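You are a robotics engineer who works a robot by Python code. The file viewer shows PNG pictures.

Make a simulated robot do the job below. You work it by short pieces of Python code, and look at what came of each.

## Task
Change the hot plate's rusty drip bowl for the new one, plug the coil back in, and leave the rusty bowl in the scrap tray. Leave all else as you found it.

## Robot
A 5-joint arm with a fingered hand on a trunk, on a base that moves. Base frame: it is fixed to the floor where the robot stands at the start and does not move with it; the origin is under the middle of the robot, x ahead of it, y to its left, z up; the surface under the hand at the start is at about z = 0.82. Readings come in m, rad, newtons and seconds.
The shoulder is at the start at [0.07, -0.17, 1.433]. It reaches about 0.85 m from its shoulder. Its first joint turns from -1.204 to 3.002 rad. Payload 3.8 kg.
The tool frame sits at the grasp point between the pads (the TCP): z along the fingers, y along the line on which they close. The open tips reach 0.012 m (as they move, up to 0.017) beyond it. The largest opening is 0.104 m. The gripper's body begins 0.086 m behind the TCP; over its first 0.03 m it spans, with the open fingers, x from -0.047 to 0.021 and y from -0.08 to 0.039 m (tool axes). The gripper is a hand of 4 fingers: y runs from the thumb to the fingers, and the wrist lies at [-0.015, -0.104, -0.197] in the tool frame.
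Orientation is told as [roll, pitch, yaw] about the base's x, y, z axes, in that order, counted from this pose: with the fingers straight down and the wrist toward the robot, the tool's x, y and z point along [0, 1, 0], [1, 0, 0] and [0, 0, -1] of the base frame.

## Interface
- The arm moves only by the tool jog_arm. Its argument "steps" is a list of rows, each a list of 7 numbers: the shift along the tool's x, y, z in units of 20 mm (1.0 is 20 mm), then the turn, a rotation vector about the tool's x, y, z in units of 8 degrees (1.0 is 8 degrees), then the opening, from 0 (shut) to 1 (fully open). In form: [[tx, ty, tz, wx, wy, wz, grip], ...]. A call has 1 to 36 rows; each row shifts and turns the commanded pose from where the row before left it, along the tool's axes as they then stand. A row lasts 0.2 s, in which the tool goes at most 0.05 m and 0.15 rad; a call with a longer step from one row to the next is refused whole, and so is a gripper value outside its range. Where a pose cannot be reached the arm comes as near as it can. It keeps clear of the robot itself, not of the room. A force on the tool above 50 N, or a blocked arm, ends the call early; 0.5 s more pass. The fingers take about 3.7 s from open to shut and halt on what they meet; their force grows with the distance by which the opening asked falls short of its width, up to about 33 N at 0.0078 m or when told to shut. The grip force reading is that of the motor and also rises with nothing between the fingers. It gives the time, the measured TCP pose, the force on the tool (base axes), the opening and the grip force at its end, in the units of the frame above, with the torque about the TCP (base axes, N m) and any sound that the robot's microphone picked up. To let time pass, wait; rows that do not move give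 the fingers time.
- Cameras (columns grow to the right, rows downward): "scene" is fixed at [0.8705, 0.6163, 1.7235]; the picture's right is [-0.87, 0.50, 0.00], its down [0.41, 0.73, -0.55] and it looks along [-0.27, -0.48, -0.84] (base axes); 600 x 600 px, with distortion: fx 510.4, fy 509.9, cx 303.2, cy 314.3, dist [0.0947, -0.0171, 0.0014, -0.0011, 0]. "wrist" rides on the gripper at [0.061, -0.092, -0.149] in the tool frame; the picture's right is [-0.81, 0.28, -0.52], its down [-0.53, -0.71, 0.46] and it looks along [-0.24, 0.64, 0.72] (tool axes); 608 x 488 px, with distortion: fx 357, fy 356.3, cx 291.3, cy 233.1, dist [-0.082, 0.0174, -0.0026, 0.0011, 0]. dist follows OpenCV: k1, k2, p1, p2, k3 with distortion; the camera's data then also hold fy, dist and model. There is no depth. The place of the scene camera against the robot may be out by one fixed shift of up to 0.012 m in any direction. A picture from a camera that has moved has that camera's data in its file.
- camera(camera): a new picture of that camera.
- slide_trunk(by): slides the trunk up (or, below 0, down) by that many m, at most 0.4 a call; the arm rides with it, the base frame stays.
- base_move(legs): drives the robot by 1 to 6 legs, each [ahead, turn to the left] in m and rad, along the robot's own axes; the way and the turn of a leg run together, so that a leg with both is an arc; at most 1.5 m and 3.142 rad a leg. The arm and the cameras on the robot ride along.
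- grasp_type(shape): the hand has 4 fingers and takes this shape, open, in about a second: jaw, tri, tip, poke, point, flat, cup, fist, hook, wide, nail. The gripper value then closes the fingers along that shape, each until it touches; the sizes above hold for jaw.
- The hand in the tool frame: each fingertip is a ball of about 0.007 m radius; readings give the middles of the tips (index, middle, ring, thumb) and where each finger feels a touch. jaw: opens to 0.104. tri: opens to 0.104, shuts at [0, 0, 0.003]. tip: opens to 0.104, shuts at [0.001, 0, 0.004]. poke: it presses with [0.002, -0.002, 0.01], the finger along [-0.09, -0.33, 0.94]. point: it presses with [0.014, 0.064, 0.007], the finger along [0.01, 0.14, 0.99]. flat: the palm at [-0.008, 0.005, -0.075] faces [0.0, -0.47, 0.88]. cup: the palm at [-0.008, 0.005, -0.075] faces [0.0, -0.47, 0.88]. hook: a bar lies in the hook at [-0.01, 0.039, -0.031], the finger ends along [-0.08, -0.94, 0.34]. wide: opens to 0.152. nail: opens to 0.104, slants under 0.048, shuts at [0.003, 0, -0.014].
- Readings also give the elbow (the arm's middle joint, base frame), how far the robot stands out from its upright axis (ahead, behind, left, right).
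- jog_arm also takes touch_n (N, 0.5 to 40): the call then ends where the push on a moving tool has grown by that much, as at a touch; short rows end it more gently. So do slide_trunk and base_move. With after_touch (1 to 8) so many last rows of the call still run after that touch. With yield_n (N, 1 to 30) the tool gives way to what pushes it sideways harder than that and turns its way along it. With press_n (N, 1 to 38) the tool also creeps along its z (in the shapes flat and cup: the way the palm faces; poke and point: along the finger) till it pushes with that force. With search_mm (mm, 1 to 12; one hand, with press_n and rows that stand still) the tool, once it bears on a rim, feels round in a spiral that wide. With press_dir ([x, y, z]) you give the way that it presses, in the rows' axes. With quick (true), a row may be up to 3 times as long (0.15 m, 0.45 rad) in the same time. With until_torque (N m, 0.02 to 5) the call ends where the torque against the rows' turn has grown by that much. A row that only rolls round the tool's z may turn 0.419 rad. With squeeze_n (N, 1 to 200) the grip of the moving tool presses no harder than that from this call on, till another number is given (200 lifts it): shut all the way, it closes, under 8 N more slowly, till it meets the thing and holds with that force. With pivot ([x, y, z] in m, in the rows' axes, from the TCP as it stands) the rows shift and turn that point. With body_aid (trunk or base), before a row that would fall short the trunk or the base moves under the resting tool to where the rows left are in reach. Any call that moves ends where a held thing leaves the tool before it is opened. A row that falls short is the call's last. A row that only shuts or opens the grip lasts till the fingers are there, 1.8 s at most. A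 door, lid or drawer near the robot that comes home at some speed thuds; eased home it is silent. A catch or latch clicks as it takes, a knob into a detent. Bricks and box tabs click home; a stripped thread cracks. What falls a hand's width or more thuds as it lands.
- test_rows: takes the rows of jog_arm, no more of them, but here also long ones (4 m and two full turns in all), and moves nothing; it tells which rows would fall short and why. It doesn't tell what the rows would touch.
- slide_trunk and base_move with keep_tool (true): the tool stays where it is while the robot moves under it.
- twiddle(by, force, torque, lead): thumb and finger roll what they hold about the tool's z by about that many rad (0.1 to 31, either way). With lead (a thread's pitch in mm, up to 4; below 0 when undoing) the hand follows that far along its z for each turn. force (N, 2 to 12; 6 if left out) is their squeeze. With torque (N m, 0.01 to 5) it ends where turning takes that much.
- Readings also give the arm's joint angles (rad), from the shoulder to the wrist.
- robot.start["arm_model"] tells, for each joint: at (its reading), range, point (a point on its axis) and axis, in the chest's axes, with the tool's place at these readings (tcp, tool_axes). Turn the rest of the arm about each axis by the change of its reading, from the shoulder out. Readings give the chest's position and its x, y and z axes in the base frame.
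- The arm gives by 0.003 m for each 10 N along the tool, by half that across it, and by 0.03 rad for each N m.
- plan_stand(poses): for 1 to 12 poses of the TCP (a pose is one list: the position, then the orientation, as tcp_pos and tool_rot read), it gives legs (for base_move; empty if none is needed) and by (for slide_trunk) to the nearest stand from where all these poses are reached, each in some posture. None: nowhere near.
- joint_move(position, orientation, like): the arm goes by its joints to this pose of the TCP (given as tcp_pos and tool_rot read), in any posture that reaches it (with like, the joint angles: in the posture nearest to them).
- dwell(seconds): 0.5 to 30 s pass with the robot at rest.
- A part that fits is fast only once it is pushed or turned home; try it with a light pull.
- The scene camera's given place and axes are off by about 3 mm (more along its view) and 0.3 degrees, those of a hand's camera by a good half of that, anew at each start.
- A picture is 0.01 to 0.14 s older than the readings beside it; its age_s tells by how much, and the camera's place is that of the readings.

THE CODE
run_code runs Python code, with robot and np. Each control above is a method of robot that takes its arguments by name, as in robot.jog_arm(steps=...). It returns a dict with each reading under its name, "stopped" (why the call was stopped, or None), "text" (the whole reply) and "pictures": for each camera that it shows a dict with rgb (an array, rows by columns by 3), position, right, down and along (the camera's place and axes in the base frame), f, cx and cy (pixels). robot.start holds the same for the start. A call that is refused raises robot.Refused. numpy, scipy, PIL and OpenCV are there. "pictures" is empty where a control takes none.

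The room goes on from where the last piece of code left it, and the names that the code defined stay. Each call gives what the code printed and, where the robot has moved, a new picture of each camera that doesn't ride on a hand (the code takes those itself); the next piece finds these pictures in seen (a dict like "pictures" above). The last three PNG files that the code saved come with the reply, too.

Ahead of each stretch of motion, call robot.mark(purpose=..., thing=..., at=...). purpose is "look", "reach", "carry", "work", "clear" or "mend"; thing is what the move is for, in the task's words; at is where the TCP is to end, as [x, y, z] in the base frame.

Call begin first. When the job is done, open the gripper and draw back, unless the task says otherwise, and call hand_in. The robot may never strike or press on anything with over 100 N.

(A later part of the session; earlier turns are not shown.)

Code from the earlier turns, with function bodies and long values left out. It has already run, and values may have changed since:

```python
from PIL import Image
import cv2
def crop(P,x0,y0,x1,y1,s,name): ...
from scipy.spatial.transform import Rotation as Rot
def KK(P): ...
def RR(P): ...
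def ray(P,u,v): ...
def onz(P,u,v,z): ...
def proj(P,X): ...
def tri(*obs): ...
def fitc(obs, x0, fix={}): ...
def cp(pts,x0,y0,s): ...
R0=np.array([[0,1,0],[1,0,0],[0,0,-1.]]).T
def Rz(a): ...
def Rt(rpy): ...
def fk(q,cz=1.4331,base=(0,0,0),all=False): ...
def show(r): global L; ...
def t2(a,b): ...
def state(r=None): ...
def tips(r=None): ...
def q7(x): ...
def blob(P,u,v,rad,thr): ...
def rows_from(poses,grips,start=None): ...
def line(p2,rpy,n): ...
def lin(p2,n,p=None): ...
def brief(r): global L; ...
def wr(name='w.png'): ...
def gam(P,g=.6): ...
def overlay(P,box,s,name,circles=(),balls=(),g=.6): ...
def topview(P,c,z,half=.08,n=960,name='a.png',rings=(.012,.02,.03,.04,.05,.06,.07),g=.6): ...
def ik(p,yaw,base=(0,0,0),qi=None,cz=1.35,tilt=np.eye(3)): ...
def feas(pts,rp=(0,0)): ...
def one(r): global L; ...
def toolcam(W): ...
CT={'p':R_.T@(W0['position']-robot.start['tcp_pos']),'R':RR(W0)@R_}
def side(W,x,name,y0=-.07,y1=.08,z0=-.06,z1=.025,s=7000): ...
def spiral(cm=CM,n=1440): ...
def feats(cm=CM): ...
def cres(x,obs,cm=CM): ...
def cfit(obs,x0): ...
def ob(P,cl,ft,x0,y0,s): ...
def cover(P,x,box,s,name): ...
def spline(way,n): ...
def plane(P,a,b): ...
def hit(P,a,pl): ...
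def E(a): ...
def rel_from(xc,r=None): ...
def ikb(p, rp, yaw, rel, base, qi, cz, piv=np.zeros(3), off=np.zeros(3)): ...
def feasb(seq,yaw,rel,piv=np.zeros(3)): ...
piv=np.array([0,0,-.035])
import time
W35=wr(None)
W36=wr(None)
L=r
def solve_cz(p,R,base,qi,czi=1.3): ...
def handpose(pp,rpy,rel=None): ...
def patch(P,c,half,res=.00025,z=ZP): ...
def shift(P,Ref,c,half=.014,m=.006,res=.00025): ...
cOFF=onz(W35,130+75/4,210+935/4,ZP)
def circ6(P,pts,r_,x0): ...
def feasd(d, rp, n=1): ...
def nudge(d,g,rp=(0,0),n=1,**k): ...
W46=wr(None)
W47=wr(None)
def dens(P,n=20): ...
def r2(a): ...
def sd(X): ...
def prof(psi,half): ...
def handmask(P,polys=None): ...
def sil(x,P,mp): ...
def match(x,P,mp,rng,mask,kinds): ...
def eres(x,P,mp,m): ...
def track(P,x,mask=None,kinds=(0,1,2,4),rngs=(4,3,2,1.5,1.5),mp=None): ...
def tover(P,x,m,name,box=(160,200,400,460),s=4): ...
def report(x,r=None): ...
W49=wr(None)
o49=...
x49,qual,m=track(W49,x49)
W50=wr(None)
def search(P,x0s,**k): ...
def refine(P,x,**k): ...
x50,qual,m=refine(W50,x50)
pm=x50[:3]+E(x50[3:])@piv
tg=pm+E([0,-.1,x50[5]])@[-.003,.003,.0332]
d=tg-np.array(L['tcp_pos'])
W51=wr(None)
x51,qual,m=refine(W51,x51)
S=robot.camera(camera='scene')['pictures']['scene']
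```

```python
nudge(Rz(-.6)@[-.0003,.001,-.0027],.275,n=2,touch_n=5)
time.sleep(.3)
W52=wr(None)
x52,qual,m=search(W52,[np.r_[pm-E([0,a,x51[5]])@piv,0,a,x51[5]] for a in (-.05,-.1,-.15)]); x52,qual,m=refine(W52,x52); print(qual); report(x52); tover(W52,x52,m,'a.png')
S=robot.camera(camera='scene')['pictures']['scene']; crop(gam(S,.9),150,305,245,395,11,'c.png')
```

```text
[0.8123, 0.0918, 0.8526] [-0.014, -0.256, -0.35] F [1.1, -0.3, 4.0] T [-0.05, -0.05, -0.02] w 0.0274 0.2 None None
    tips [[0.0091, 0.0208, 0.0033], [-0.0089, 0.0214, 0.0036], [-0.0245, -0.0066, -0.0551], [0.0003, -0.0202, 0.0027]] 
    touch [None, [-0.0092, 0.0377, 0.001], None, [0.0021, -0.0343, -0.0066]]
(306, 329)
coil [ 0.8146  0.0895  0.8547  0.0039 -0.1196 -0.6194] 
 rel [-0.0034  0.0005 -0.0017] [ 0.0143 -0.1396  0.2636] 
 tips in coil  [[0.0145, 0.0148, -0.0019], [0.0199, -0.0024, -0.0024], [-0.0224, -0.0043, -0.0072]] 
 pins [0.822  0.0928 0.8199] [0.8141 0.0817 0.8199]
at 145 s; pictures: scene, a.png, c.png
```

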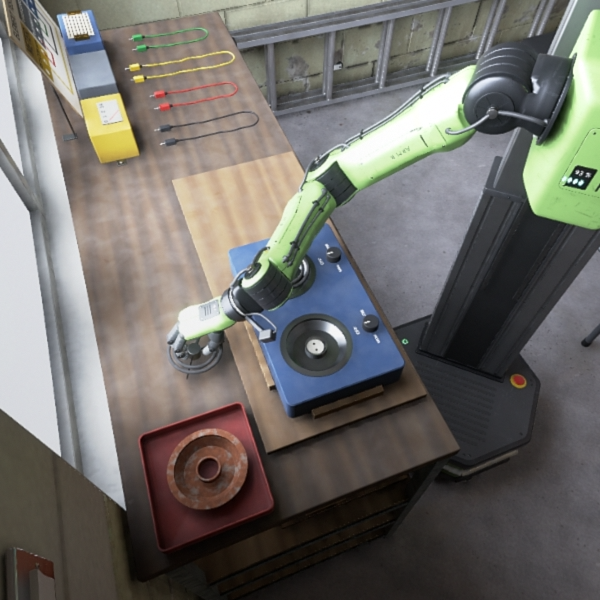

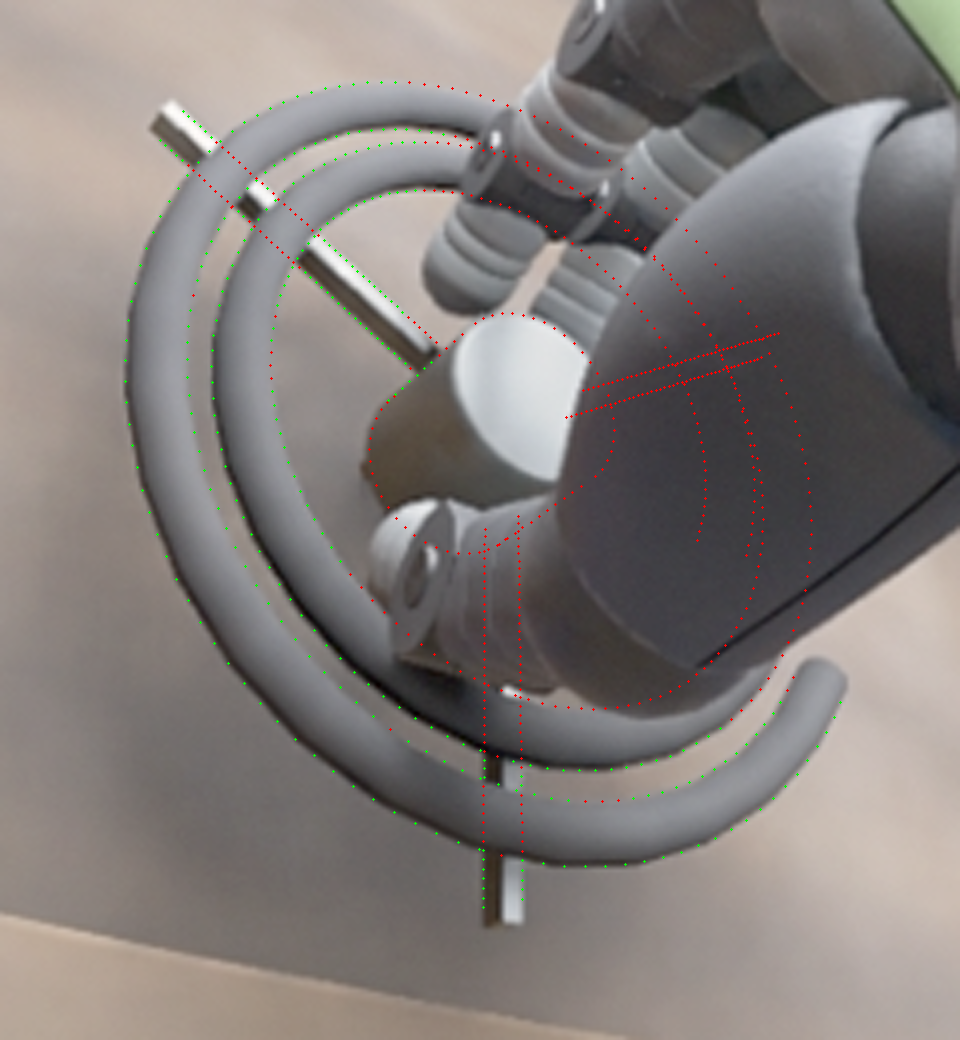

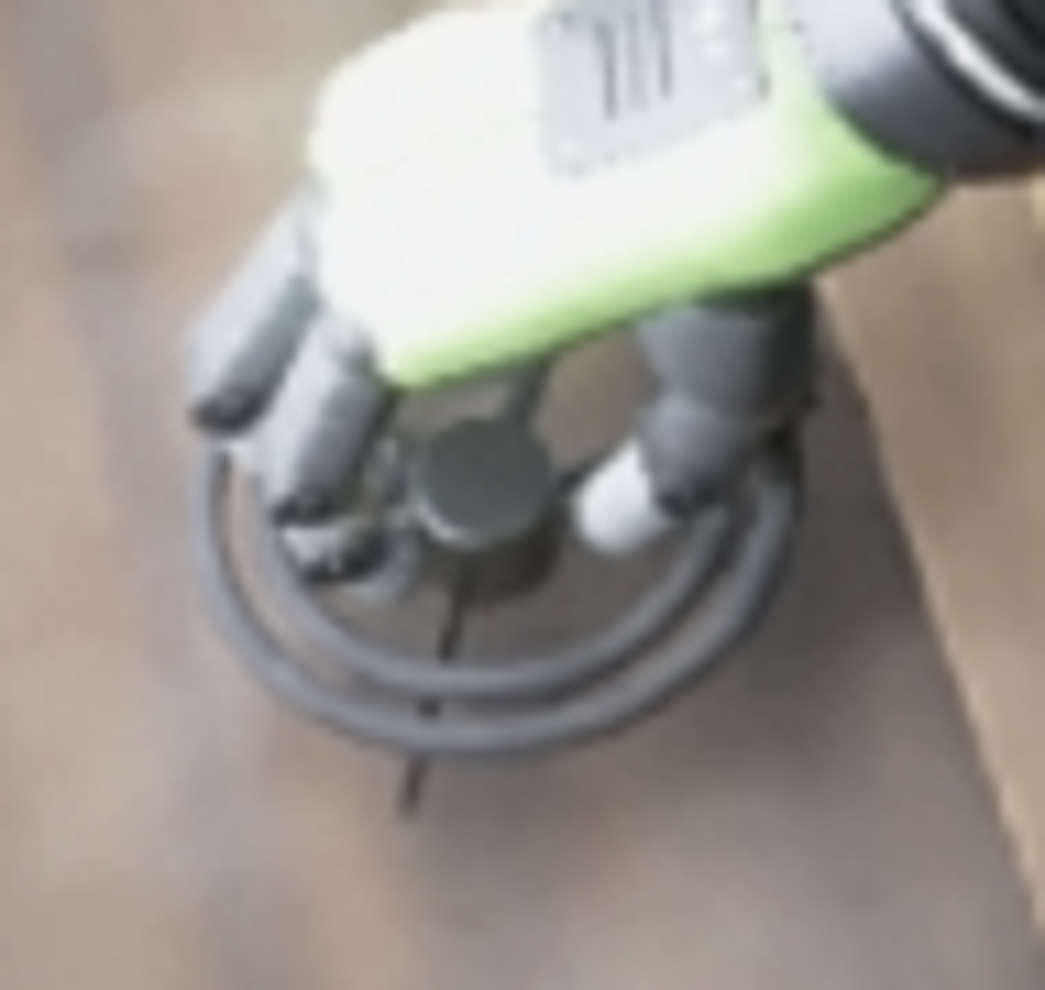

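```python
def toolpose(W):
    R=RR(W).T@CT['R']; R=Rot.from_matrix(R).as_matrix(); return W['position']-R@CT['p'],R
def withpic(W):
    p,R=toolpose(W); r=dict(L); r['tcp_pos']=p; r['tool_rot']=Rot.from_matrix(R@R0.T).as_euler('xyz'); return r
robot.mark(purpose='reach',thing='coil',at=[.8123,.0918,.852])
r=robot.jog_arm(steps=[[0,0,0,0,0,0,.08]],squeeze_n=15); one(r)
time.sleep(.3)
W53=wr(None)
x53,qual,m=search(W53,[x52]); x53,qual,m=refine(W53,x53); print(qual); report(x53,withpic(W53)); tover(W53,x53,m,'a.png')
S=robot.camera(camera='scene')['pictures']['scene']; crop(gam(S,.9),150,305,245,395,11,'c.png')
```

```text
[0.8137, 0.0916, 0.8505] [-0.016, -0.254, -0.35] F [0.92, 0.13, 2.01] T [-0.04, -0.04, 0.01] w 0.0171 14.5 None None
    tips [[0.0091, 0.0138, 0.0037], [-0.0083, 0.0206, 0.0044], [-0.0257, -0.0073, -0.0598], [0.0006, -0.0145, 0.0028]] 
    touch [[0.0057, 0.0094, 0.0046], [-0.008, 0.016, 0.0028], None, [-0.0017, -0.01, 0.005]]
(304, 327)
coil [ 0.8124  0.0878  0.8549  0.0107 -0.0695 -0.5723] 
 rel [-0.0037  0.0037 -0.0025] [-0.0113 -0.1845  0.223 ] 
 tips in coil  [[0.0082, 0.0157, -0.0037], [0.0187, 0.0002, -0.0029], [-0.0172, 0.0012, -0.0079]] 
 pins [0.8183 0.0925 0.82  ] [0.811  0.0811 0.8199]
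at 146 s; pictures: scene, a.png, c.png
```

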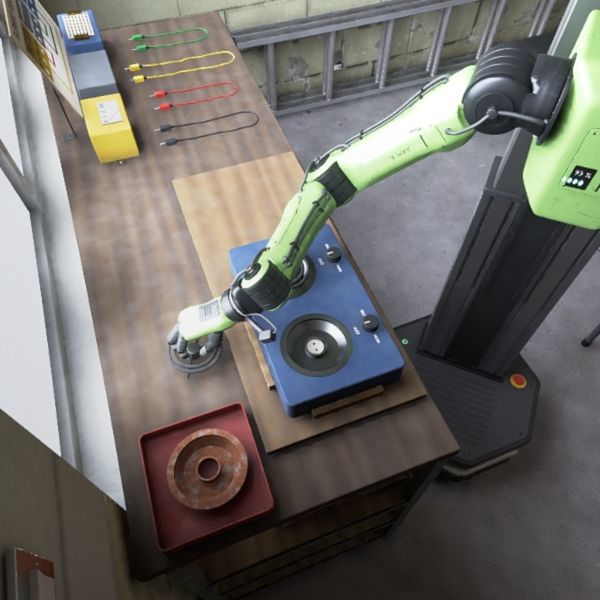

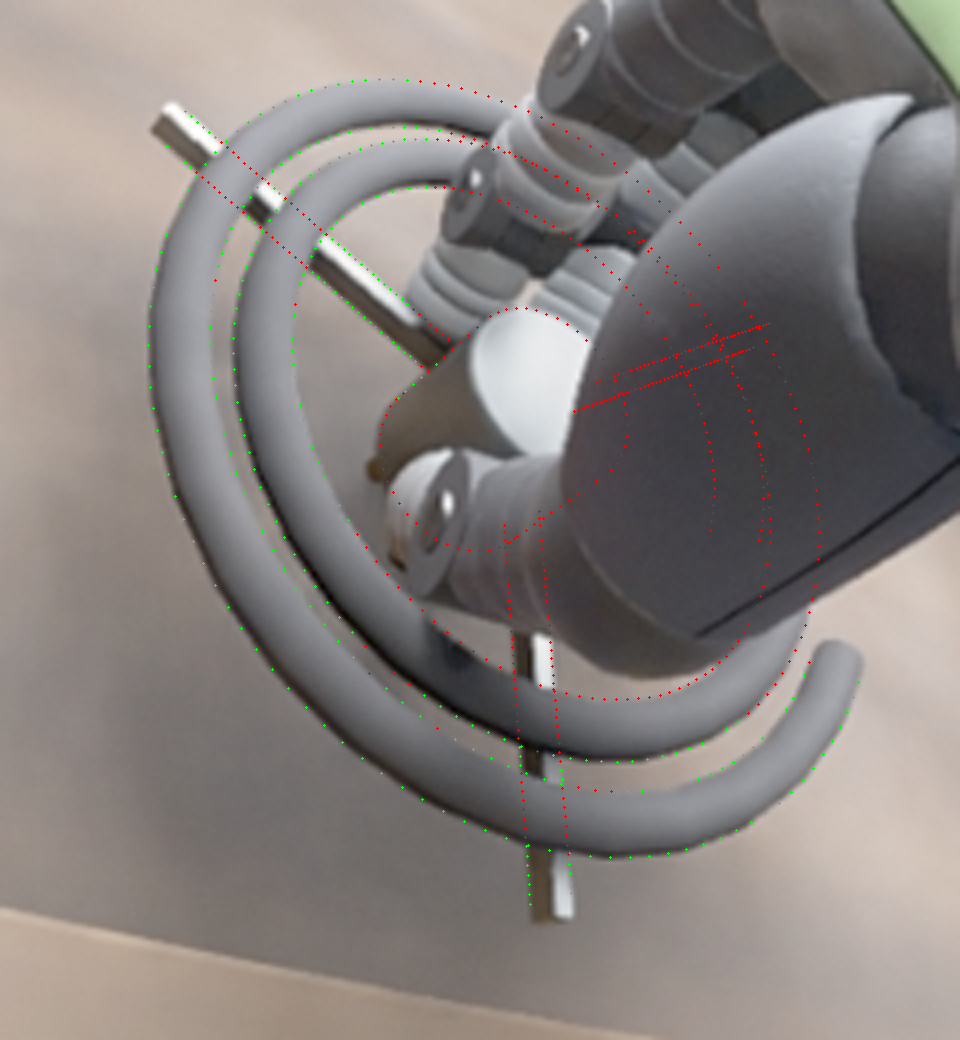

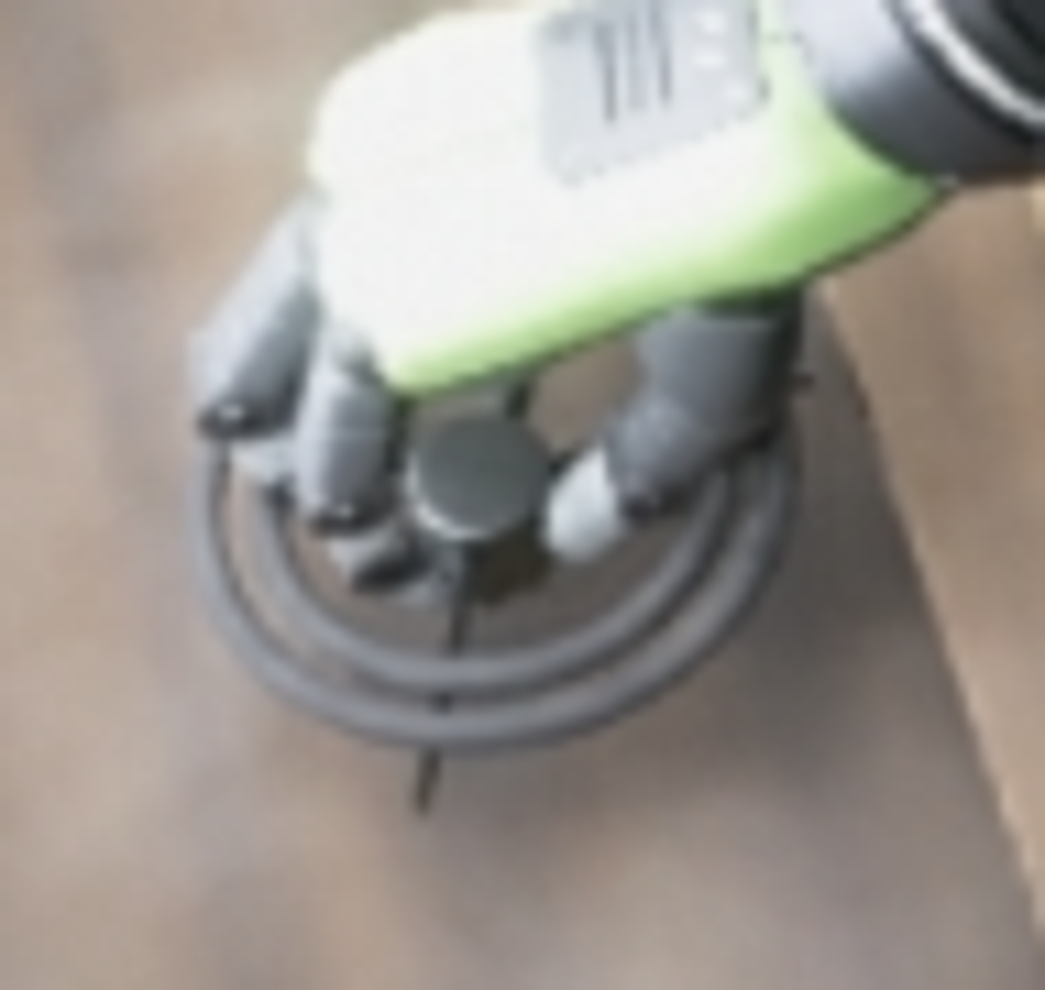

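```python
def carry_guess(x,Wa,Wb):
    pa,Ra=toolpose(Wa); pb,Rb=toolpose(Wb); D=Rb@Ra.T
    return np.r_[pb+D@(x[:3]-pa),Rot.from_matrix(D@E(x[3:])).as_euler('xyz')]
def look(x,Wa,name='a.png',**k):
    time.sleep(.3); W=wr(None); c=search(W,[carry_guess(x,Wa,W)],**k); x,qual,m=refine(W,c[0],**k); print(qual); report(x,withpic(W)); tover(W,x,m,name); return W,x
robot.mark(purpose='carry',thing='coil',at=[.613,.225,.914])
r=robot.slide_trunk(by=.012); one(r)
W54,x54=look(x53,W53)
if x54[2]>.861 and L['grip_width']>.012:
    r=robot.slide_trunk(by=.1); one(r)
    W55,x55=look(x54,W54,'b.png')
```

```text
[0.8118, 0.0904, 0.862] [-0.016, -0.253, -0.348] F [-0.2, 0.6, -0.4] T [-0.01, 0.03, -0.02] w 0.0169 14.8 None None
    tips [[0.0091, 0.0138, 0.0037], [-0.0083, 0.0206, 0.0044], [-0.0252, -0.0046, -0.0659], [0.0006, -0.0145, 0.0028]] 
    touch [[0.0066, 0.0108, 0.0031], [-0.0088, 0.0165, 0.0036], None, [-0.0021, -0.0098, 0.0037]]
(288, 322)
coil [ 0.8121  0.0875  0.8642  0.0354 -0.0716 -0.5517] 
 rel [-0.0033  0.0041 -0.0023] [-0.0372 -0.1762  0.2072] 
 tips in coil  [[0.0089, 0.0158, -0.0038], [0.019, 0.0001, -0.0027], [-0.0169, 0.0017, -0.0076]] 
 pins [0.8184 0.0931 0.8295] [0.8113 0.0815 0.8291]
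[0.8127, 0.0906, 0.9625] [-0.016, -0.253, -0.348] F [-0.4, 0.6, -1.0] T [-0.01, 0.0, 0.01] w 0.0169 15.0 None None
    tips [[0.0091, 0.0138, 0.0037], [-0.0083, 0.0206, 0.0044], [-0.0246, -0.0051, -0.0651], [0.0006, -0.0145, 0.0028]] 
    touch [[0.0056, 0.0099, 0.0023], [-0.0076, 0.0159, 0.0028], None, [-0.0022, -0.0105, 0.0043]]
(280, 333)
coil [ 0.8132  0.0861  0.9643  0.0331 -0.0793 -0.5524] 
 rel [-0.0034  0.0041 -0.0022] [-0.0339 -0.1722  0.206 ] 
 tips in coil  [[0.0088, 0.0158, -0.0038], [0.0189, 0.0001, -0.0027], [-0.017, 0.0018, -0.0075]] 
 pins [0.8197 0.0914 0.9296] [0.8126 0.0798 0.9292]
at 149 s; pictures: scene, a.png, b.png
```

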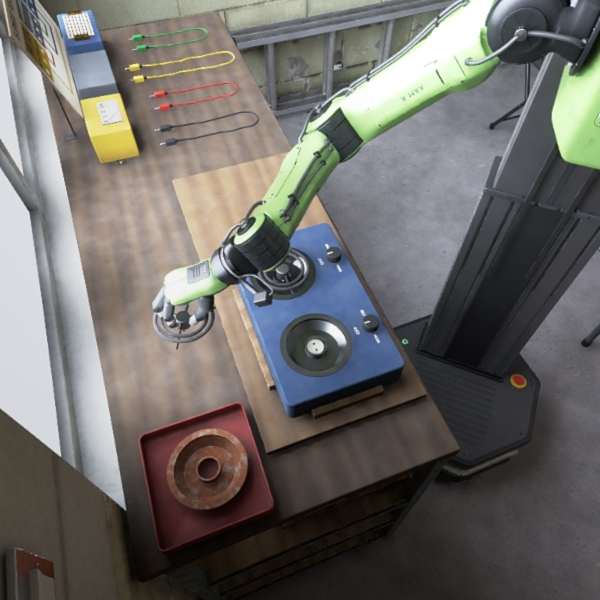

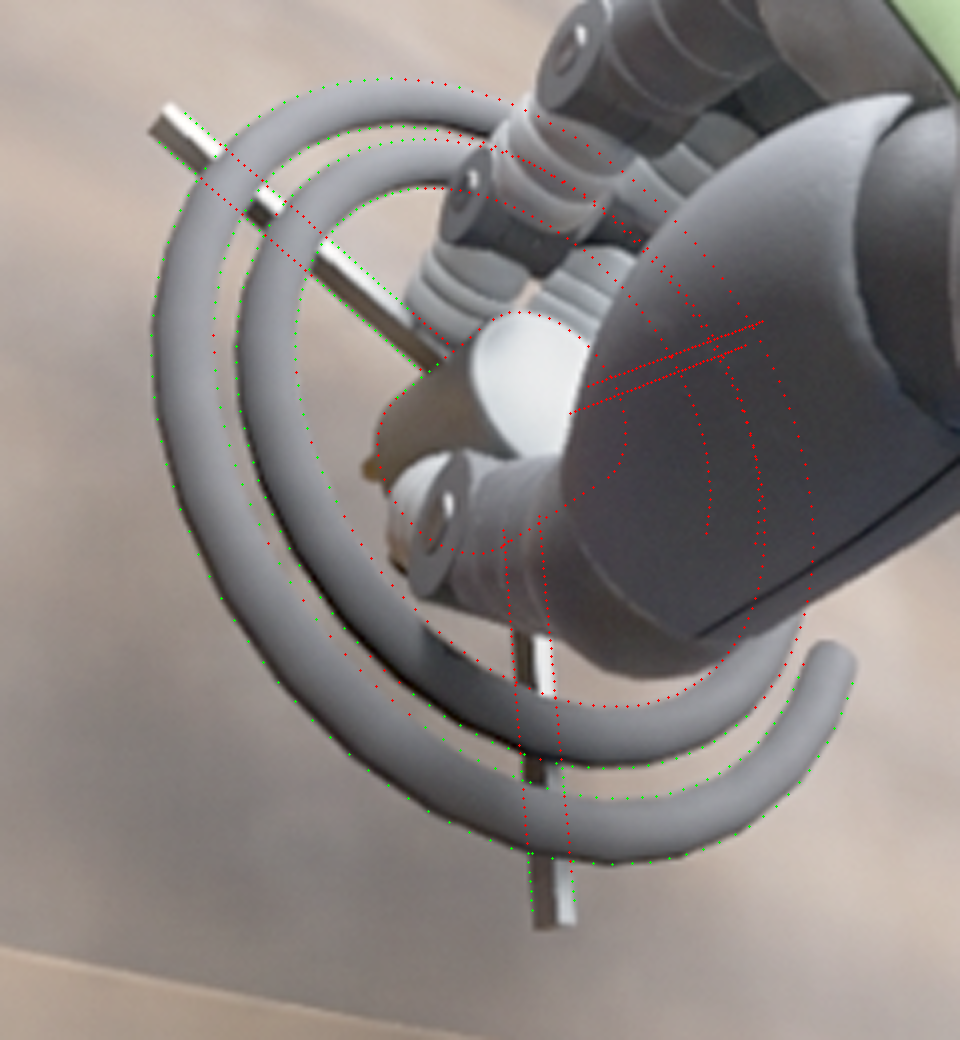

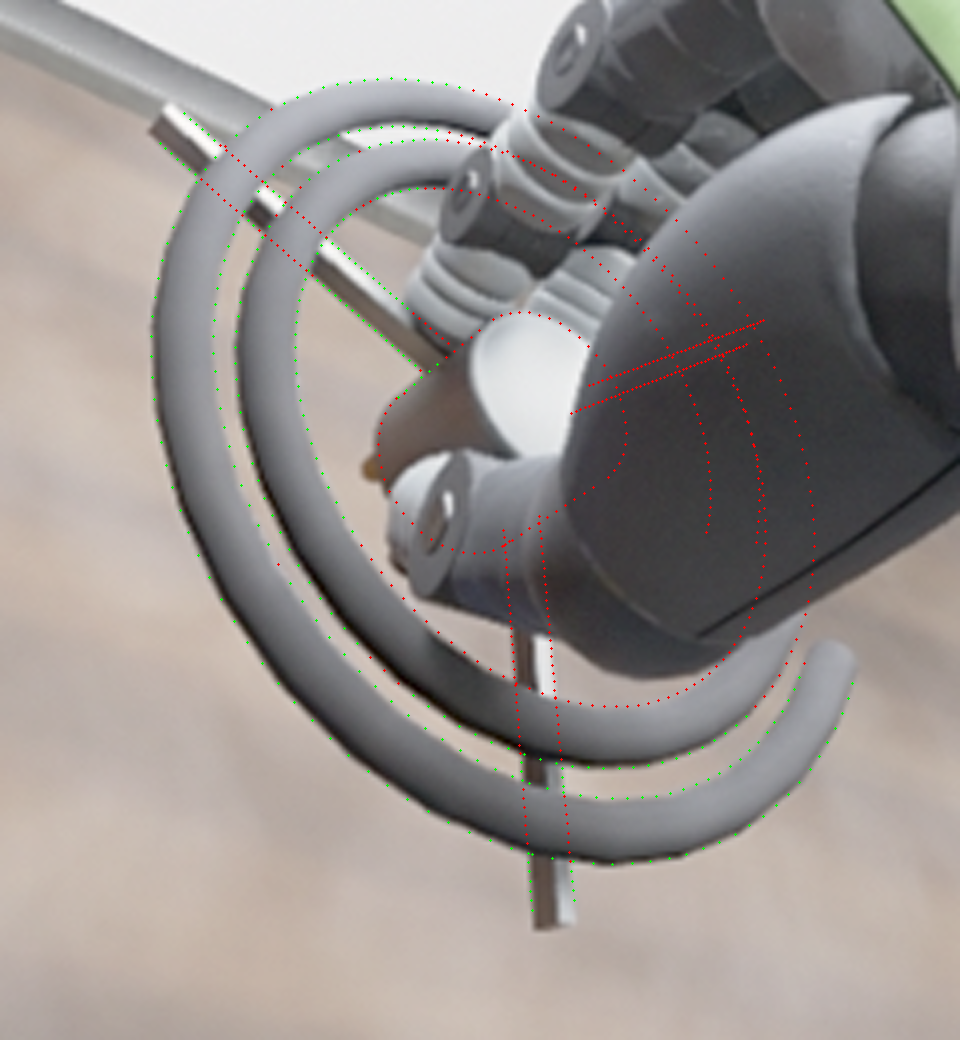

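```python
relC=rel_from(x55,withpic(W55)); q,cz,bs=state(); print(q,cz,bs)
for h in (bs[2],.75,.85):
    b=(bs[0],bs[1],h)
    x,e=solve_cz(*handpose([.616,.221,.895],[0,0,-.16],relC),b,np.array([-.2,.6,2.2,-1.3,.8])); pts=fk(x[:5],x[5],b,True)[2]; print(h,x,e,pts[2],pts[3])
crop(gam(W55,.8),240,300,280,340,22,'a.png')
for l in (.032,.033,.034,.035): print(l,(proj(W55,x55[:3]+E(x55[3:])@[0,.0068,-l])[0]-[240,300]+.5)*22)
```

```text
[ 0.019  0.815  1.616 -1.204  1.169] 1.3653 (np.float64(0.0972), np.float64(0.2364), np.float64(0.6527812135970127))
0.6527812135970127 [-0.1262  0.6271  2.4544 -1.7265  0.8776  1.2456] 5.2020228263393315e-12 [ 0.3726 -0.017   0.9692] [0.4771 0.211  1.1046]
0.75 [-0.3536  0.8255  2.4151 -1.5791  1.1905  1.2814] 8.777068252025382e-11 [ 0.3959 -0.0577  1.0553] [0.4771 0.211  1.1046]
0.85 [-0.5934  1.0746  2.3972 -1.4934  1.5743  1.3003] 8.904589825468973e-09 [ 0.4515 -0.0692  1.1499] [0.4771 0.211  1.1046]
0.032 [337.856 358.798]
0.033 [317.8362 374.3795]
0.034 [297.941  389.8615]
0.035 [278.1695 405.2451]
at 149 s; pictures: a.png
```

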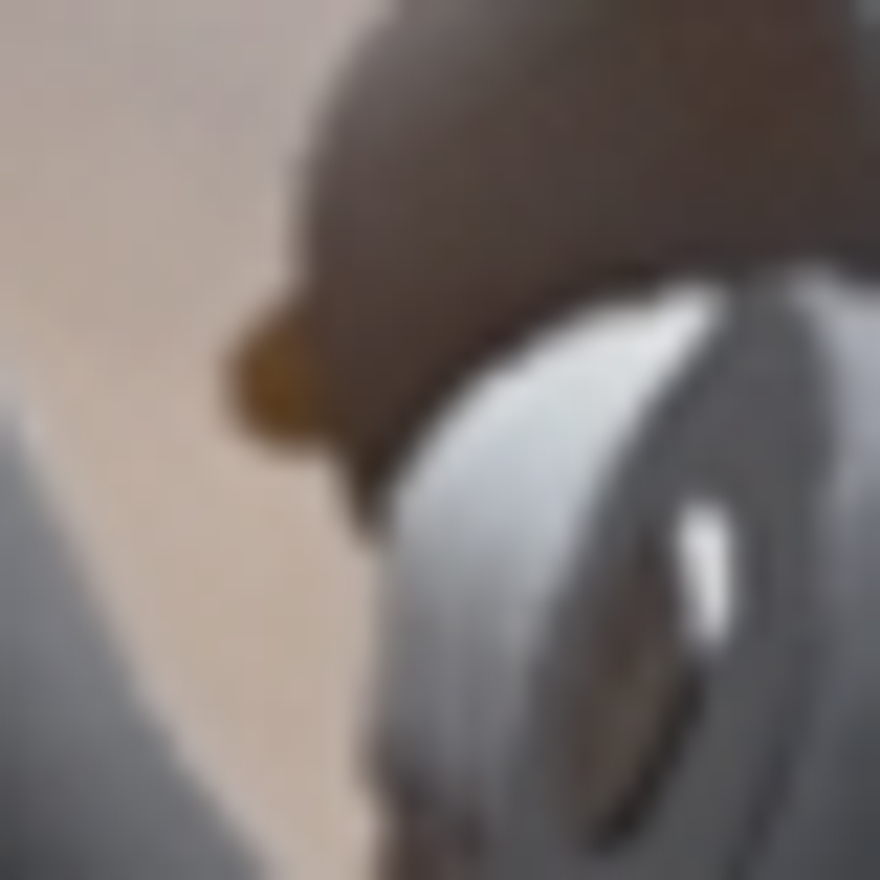

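```python
piv=np.array([0,0,-.034])
x,e=solve_cz(*handpose([.616,.221,.895],[0,0,-.16],relC),bs,np.array([-.2,.6,2.2,-1.3,.8])); czf=x[5]
p0=x55[:3]+E(x55[3:])@piv; p1=np.array([.616,.221,.895+cz-czf]); n=16
t=np.arange(1,n+1)/n; u=.5*t+.5*(3*t**2-2*t**3)
seq=[(p0+(p1-p0)*a,x55[3:5]*(1-a)) for a in u]
robot.mark(purpose='carry',thing='coil',at=[.613,.2255,.927])
rows=rows_from(feasb(seq,x55[5],relC,piv),.08)
t=robot.test_rows(steps=rows)['text']; print(t)
if t.startswith('every'):
    r=robot.jog_arm(steps=rows); one(r)
    W56,x56=look(x55,W55)
    if abs(x56[0]-.616)<.005 and abs(x56[1]-.221)<.005 and np.abs(x56[3:5]).max()<.08:
        r=robot.slide_trunk(by=float(.944-x56[2])); one(r)
        W57,x57=look(x56,W56,'b.png')
```

```text
body yaw -0.552 -> -0.155 q [-0.13  0.62  2.46 -1.72  0.87]
every row is in reach
fingertips at the last pose, as now bent (base frame): [[0.625, 0.236, 1.044], [0.632, 0.218, 1.046], [0.597, 0.203, 1.11], [0.598, 0.225, 1.041]]
[0.6116, 0.227, 1.0465] [-0.031, -0.171, 0.055] F [-0.5, -1.4, -2.2] T [0.0, 0.01, -0.02] w 0.017 15.0 None None
    tips [[0.0091, 0.0138, 0.0037], [-0.0081, 0.0202, 0.0042], [-0.0246, -0.0051, -0.0651], [0.0006, -0.0145, 0.0028]] 
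    touch [[0.0062, 0.0101, 0.0027], [-0.0076, 0.0161, 0.0032], None, [-0.0024, -0.0092, 0.0045]]
(294, 330)
coil [ 0.6145  0.2231  1.0496 -0.0009  0.0014 -0.1506] 
 rel [-0.0035  0.004  -0.0023] [-0.03   -0.1737  0.2063] 
 tips in coil  [[0.0086, 0.0157, -0.0038], [0.0183, 0.0002, -0.0027], [-0.0171, 0.0017, -0.0076]] 
 pins [0.6155 0.2298 1.0146] [0.6134 0.2163 1.0146]
[0.6126, 0.2276, 0.9403] [-0.031, -0.173, 0.055] F [-0.6, 0.9, -1.2] T [-0.01, -0.05, 0.0] w 0.017 15.7 None None
    tips [[0.0091, 0.0138, 0.0037], [-0.0081, 0.0202, 0.0042], [-0.0246, -0.0051, -0.0651], [0.0006, -0.0145, 0.0028]] 
    touch [[0.0057, 0.0098, 0.0033], [-0.0074, 0.0161, 0.0031], None, [-0.0018, -0.0101, 0.0038]]
(261, 320)
coil [ 0.6141  0.2246  0.9445 -0.0079 -0.0039 -0.1391] 
 rel [-0.0034  0.0039 -0.0022] [-0.0235 -0.1716  0.1944] 
 tips in coil  [[0.0089, 0.0155, -0.0037], [0.0184, -0.0001, -0.0027], [-0.017, 0.0018, -0.0075]] 
 pins [0.6151 0.231  0.9094] [0.6133 0.2176 0.9095]
at 155 s; pictures: scene, a.png, b.png
```

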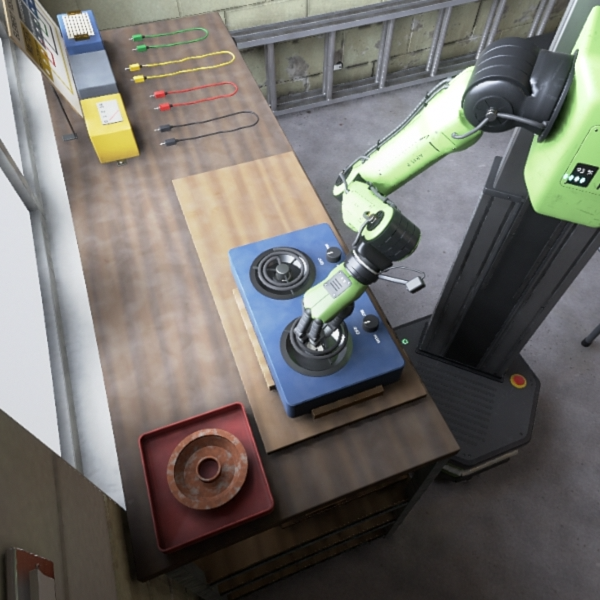

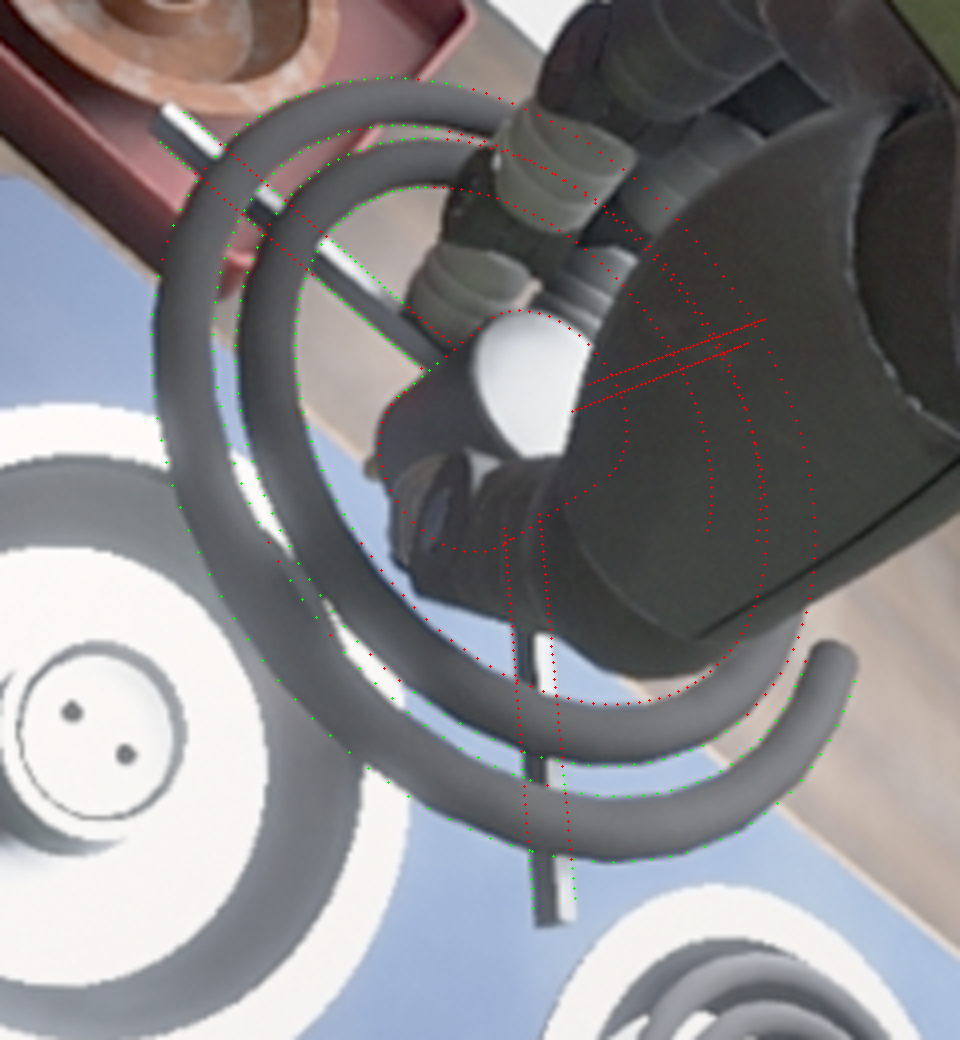

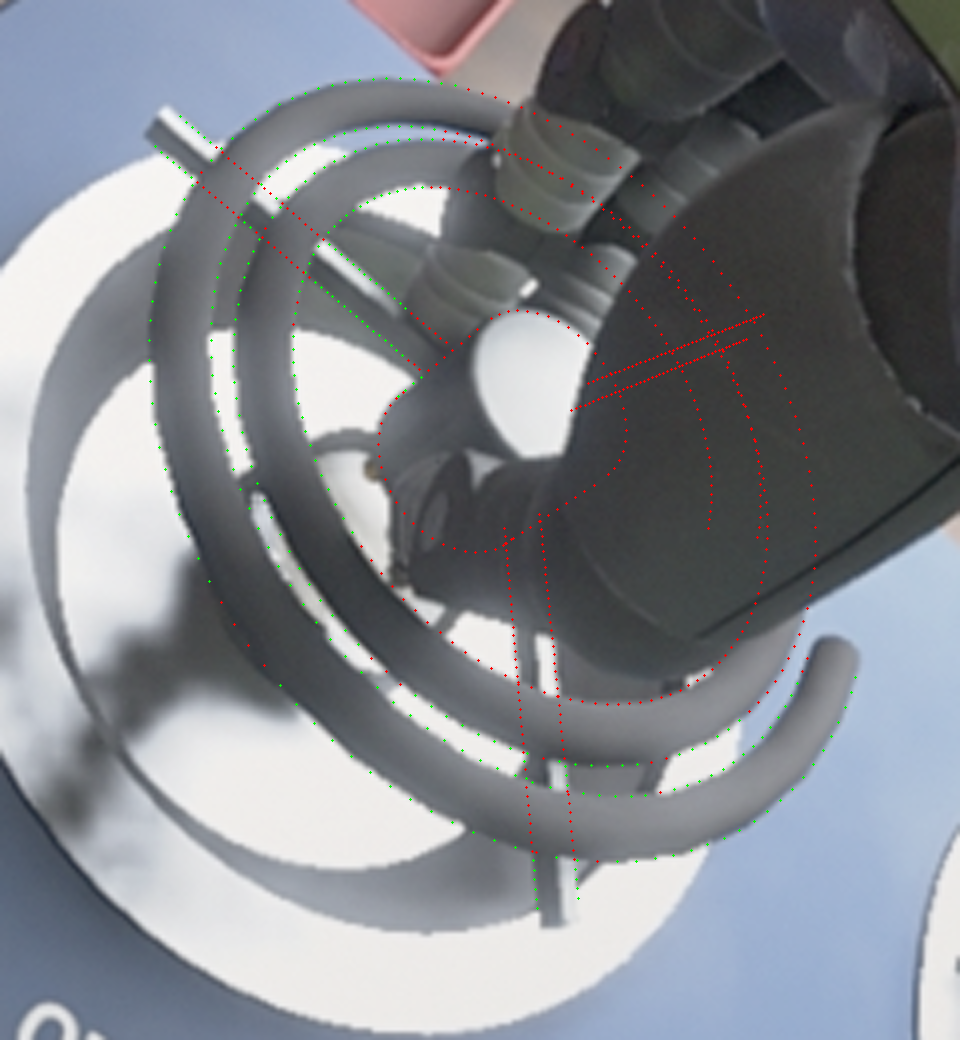

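```python
ZS=.895
def dark(P,u,v,rad=5):
    g=P['rgb'].astype(float).mean(2); x0,y0=int(round(u))-rad,int(round(v))-rad; G=g[y0:y0+2*rad+1,x0:x0+2*rad+1]
    w=np.clip(np.percentile(G,65)-G,0,None); w[w<.2*w.max()]=0; Y,X=np.mgrid[y0:y0+2*rad+1,x0:x0+2*rad+1]; return (w*X).sum()/w.sum(),(w*Y).sum()/w.sum()
REF=[(W35,cp([(441,417),(504,483)],130,210,4)),(W47,cp([(418,407),(466,457)],110,180,3)),(W46,cp([(498,354),(552,411)],110,180,3)),(W36,cp([(428,339),(483,397)],130,180,3)),(W56,cp([(72,712),(126,754)],160,200,4))]
RH=[np.array([onz(P,*dark(P,*a),ZS) for a in h]) for P,h in REF]
for h in RH: print(h.mean(0),np.linalg.norm(h[0]-h[1]),np.arctan2(-(h[0]-h[1])[0],(h[0]-h[1])[1]))
def holes(W):
    out=[]
    for (P,_),h in list(zip(REF,RH))[:4]:
        s,c=shift(W,P,cOFF); out.append(h+np.r_[s,0]); 
    out=np.array(out); print('holes mid by refs',out.mean(1)[:,:2].round(4).tolist(),round(float(c),2)); return out.mean(0)
def zoom(W,x,H,name='b.png',box=(225,290,295,360),s=14):
    x0,y0,x1,y1=box; im=cv2.resize(gam(W,.7)['rgb'][y0:y1,x0:x1],None,fx=s,fy=s,interpolation=cv2.INTER_CUBIC).copy(); t=np.linspace(0,2*np.pi,60); ci=np.c_[np.cos(t),np.sin(t),0*t]
    Ls=[(h+.002*ci,(0,255,0)) for h in H]+[(H.mean(0)+.016*ci,(0,255,0))]+[((.0018*ci+[0,y,-.034])@E(x[3:]).T+x[:3],(255,0,0)) for y in (.0068,-.0068)]
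    for C,c in Ls: cv2.polylines(im,[((proj(W,C)-[x0,y0]+.5)*s).astype(np.int32)],True,c,1)
    Image.fromarray(im).save(name)
H=holes(W57); zoom(W57,x57,H); Image.fromarray(W57['rgb']).save('w.png')
print('offset',H.mean(0)-(x57[:3]+E(x57[3:])@piv))
```

```text
[0.6159 0.2211 0.895 ] 0.013689833751413081 -0.16500970797436812
[0.6145 0.2227 0.895 ] 0.013702653156397576 -0.16715784592150734
[0.615  0.2213 0.895 ] 0.014026200195777622 -0.16420605130001187
[0.6152 0.2207 0.895 ] 0.014135755992769474 -0.15874500217628112
[0.6157 0.2213 0.895 ] 0.01383967237946834 -0.1463363592768015
holes mid by refs [[0.6146, 0.2221], [0.6145, 0.2224], [0.614, 0.2225], [0.6145, 0.2222]] 0.82
offset [ 0.0002 -0.002  -0.0155]
at 155 s; pictures: b.png, w.png
```

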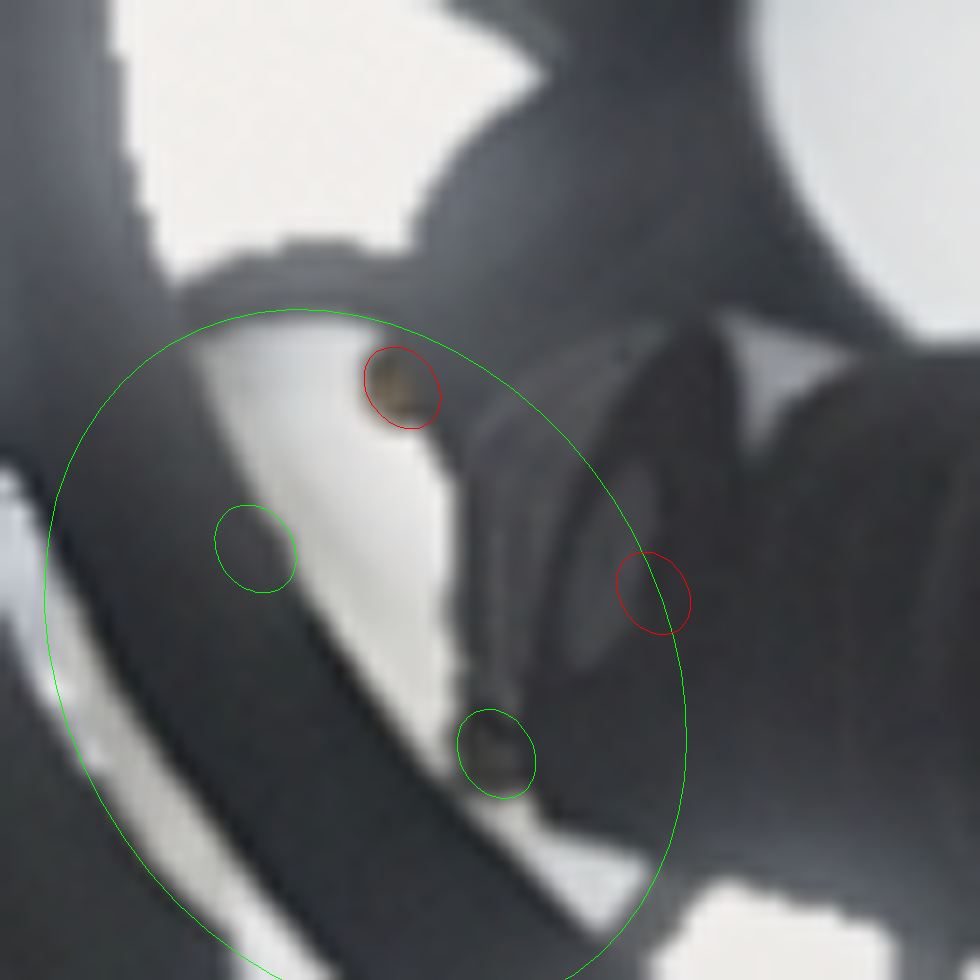

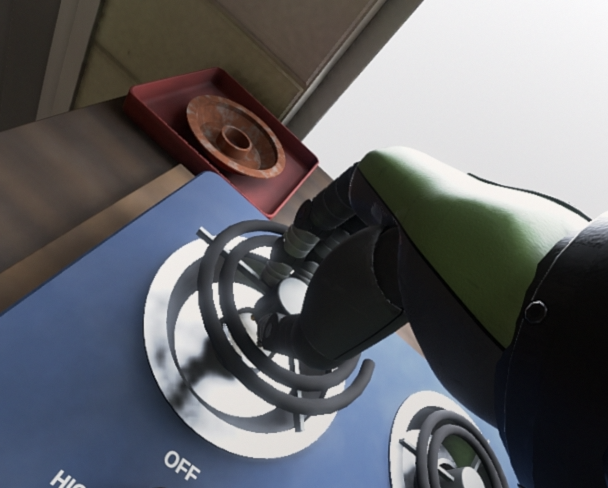

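```python
robot.mark(purpose='carry',thing='coil',at=[.613,.2255,.927])
nudge([.0005,-.0022,0],.08,rp=(.012,.01),n=1)
r=robot.slide_trunk(by=-.011,touch_n=3); one(r)
W58,x58=look(x57,W57); H=holes(W58); zoom(W58,x58,H); print('offset',H.mean(0)-(x58[:3]+E(x58[3:])@piv))
```

```text
[0.6098, 0.2227, 0.9403] [-0.024, -0.161, 0.019] F [-0.6, -0.2, -1.8] T [0.02, -0.02, 0.01] w 0.017 15.1 None None
    tips [[0.0091, 0.0138, 0.0037], [-0.0081, 0.0202, 0.0042], [-0.0246, -0.0051, -0.0651], [0.0006, -0.0145, 0.0028]] 
    touch [[0.0055, 0.0094, 0.0025], [-0.007, 0.0152, 0.0032], None, [-0.0029, -0.0102, 0.0043]]
[0.6111, 0.2235, 0.9305] [-0.024, -0.161, 0.019] F [-0.2, -0.7, -1.3] T [0.01, 0.01, -0.01] w 0.017 15.3 None None
    tips [[0.0091, 0.0138, 0.0037], [-0.0081, 0.0202, 0.0042], [-0.0246, -0.0051, -0.0651], [0.0006, -0.0145, 0.0028]] 
    touch [[0.006, 0.0103, 0.0028], [-0.0072, 0.0161, 0.0029], None, [-0.0018, -0.0109, 0.0038]]
(251, 309)
coil [ 0.6134  0.2201  0.9325 -0.0031  0.0118 -0.1817] 
 rel [-0.0034  0.0039 -0.0023] [-0.0219 -0.1723  0.1976] 
 tips in coil  [[0.0088, 0.0155, -0.0038], [0.0184, -0.0001, -0.0028], [-0.017, 0.0017, -0.0076]] 
 pins [0.6142 0.2267 0.8975] [0.6117 0.2133 0.8975]
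holes mid by refs [[0.6144, 0.2219], [0.6142, 0.2219], [0.6137, 0.222], [0.6142, 0.2217]] 0.81
offset [ 0.0012  0.0019 -0.0035]
at 157 s; pictures: scene, a.png, b.png
```

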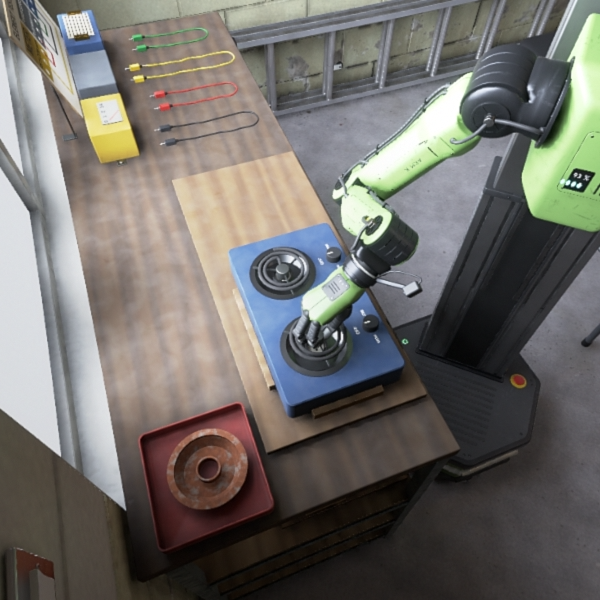

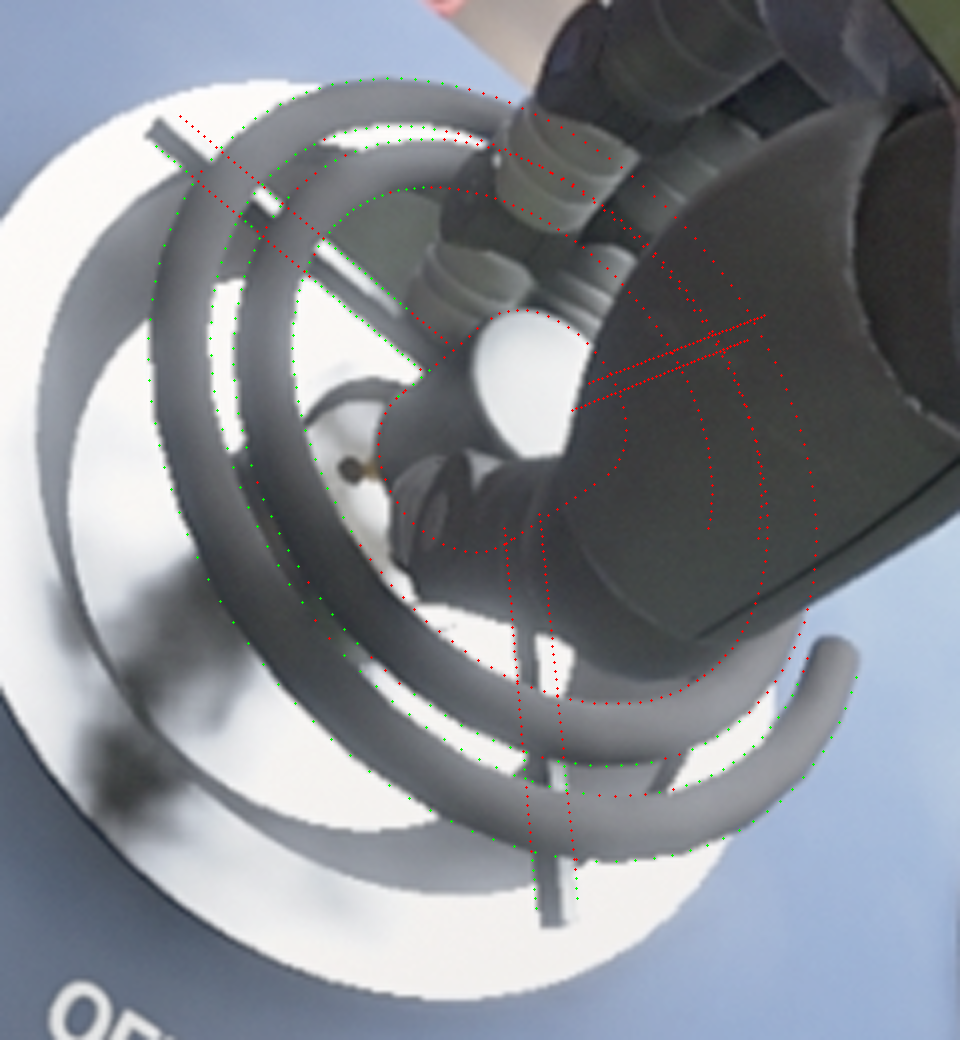

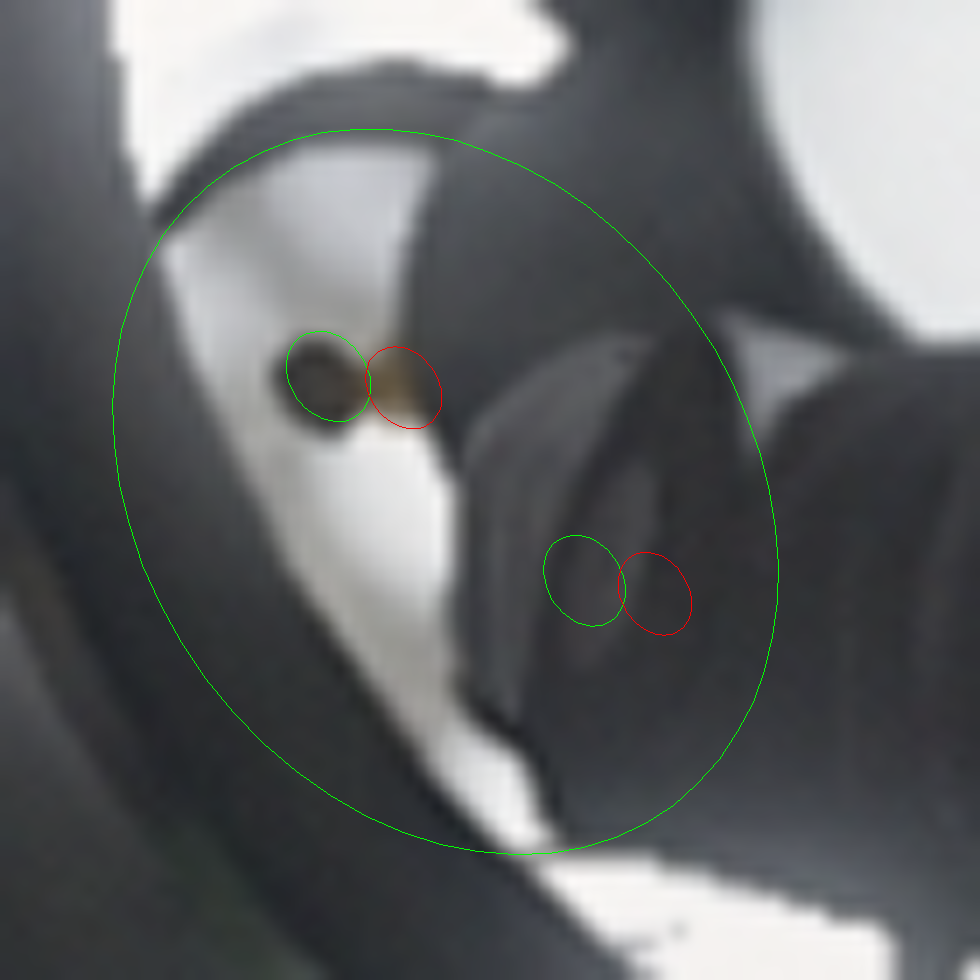

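```python
nudge([.0006,.001,0],.08,rp=(-.002,-.003),n=1)
W59,x59=look(x58,W58); H=holes(W59); zoom(W59,x59,H); print('offset',H.mean(0)-(x59[:3]+E(x59[3:])@piv))
```

```text
[0.6125, 0.2244, 0.9302] [-0.025, -0.161, 0.024] F [0.0, -0.2, -2.3] T [0.0, 0.0, 0.0] w 0.017 15.3 None None
    tips [[0.0091, 0.0138, 0.0037], [-0.0081, 0.0202, 0.0042], [-0.0246, -0.0051, -0.0651], [0.0006, -0.0145, 0.0028]] 
    touch [[0.0058, 0.0096, 0.0034], [-0.0069, 0.0158, 0.0032], None, [-0.0014, -0.0105, 0.0036]]
(253, 312)
coil [ 0.6138  0.2215  0.9314 -0.0035  0.0097 -0.174 ] 
 rel [-0.0034  0.0039 -0.0023] [-0.023  -0.1721  0.1971] 
 tips in coil  [[0.0088, 0.0155, -0.0038], [0.0184, -0.0001, -0.0028], [-0.017, 0.0017, -0.0075]] 
 pins [0.6146 0.2282 0.8964] [0.6122 0.2148 0.8964]
holes mid by refs [[0.6139, 0.2226], [0.6137, 0.2227], [0.6132, 0.2228], [0.6137, 0.2227]] 0.81
offset [ 0.0002  0.0012 -0.0024]
at 157 s; pictures: scene, a.png, b.png
```

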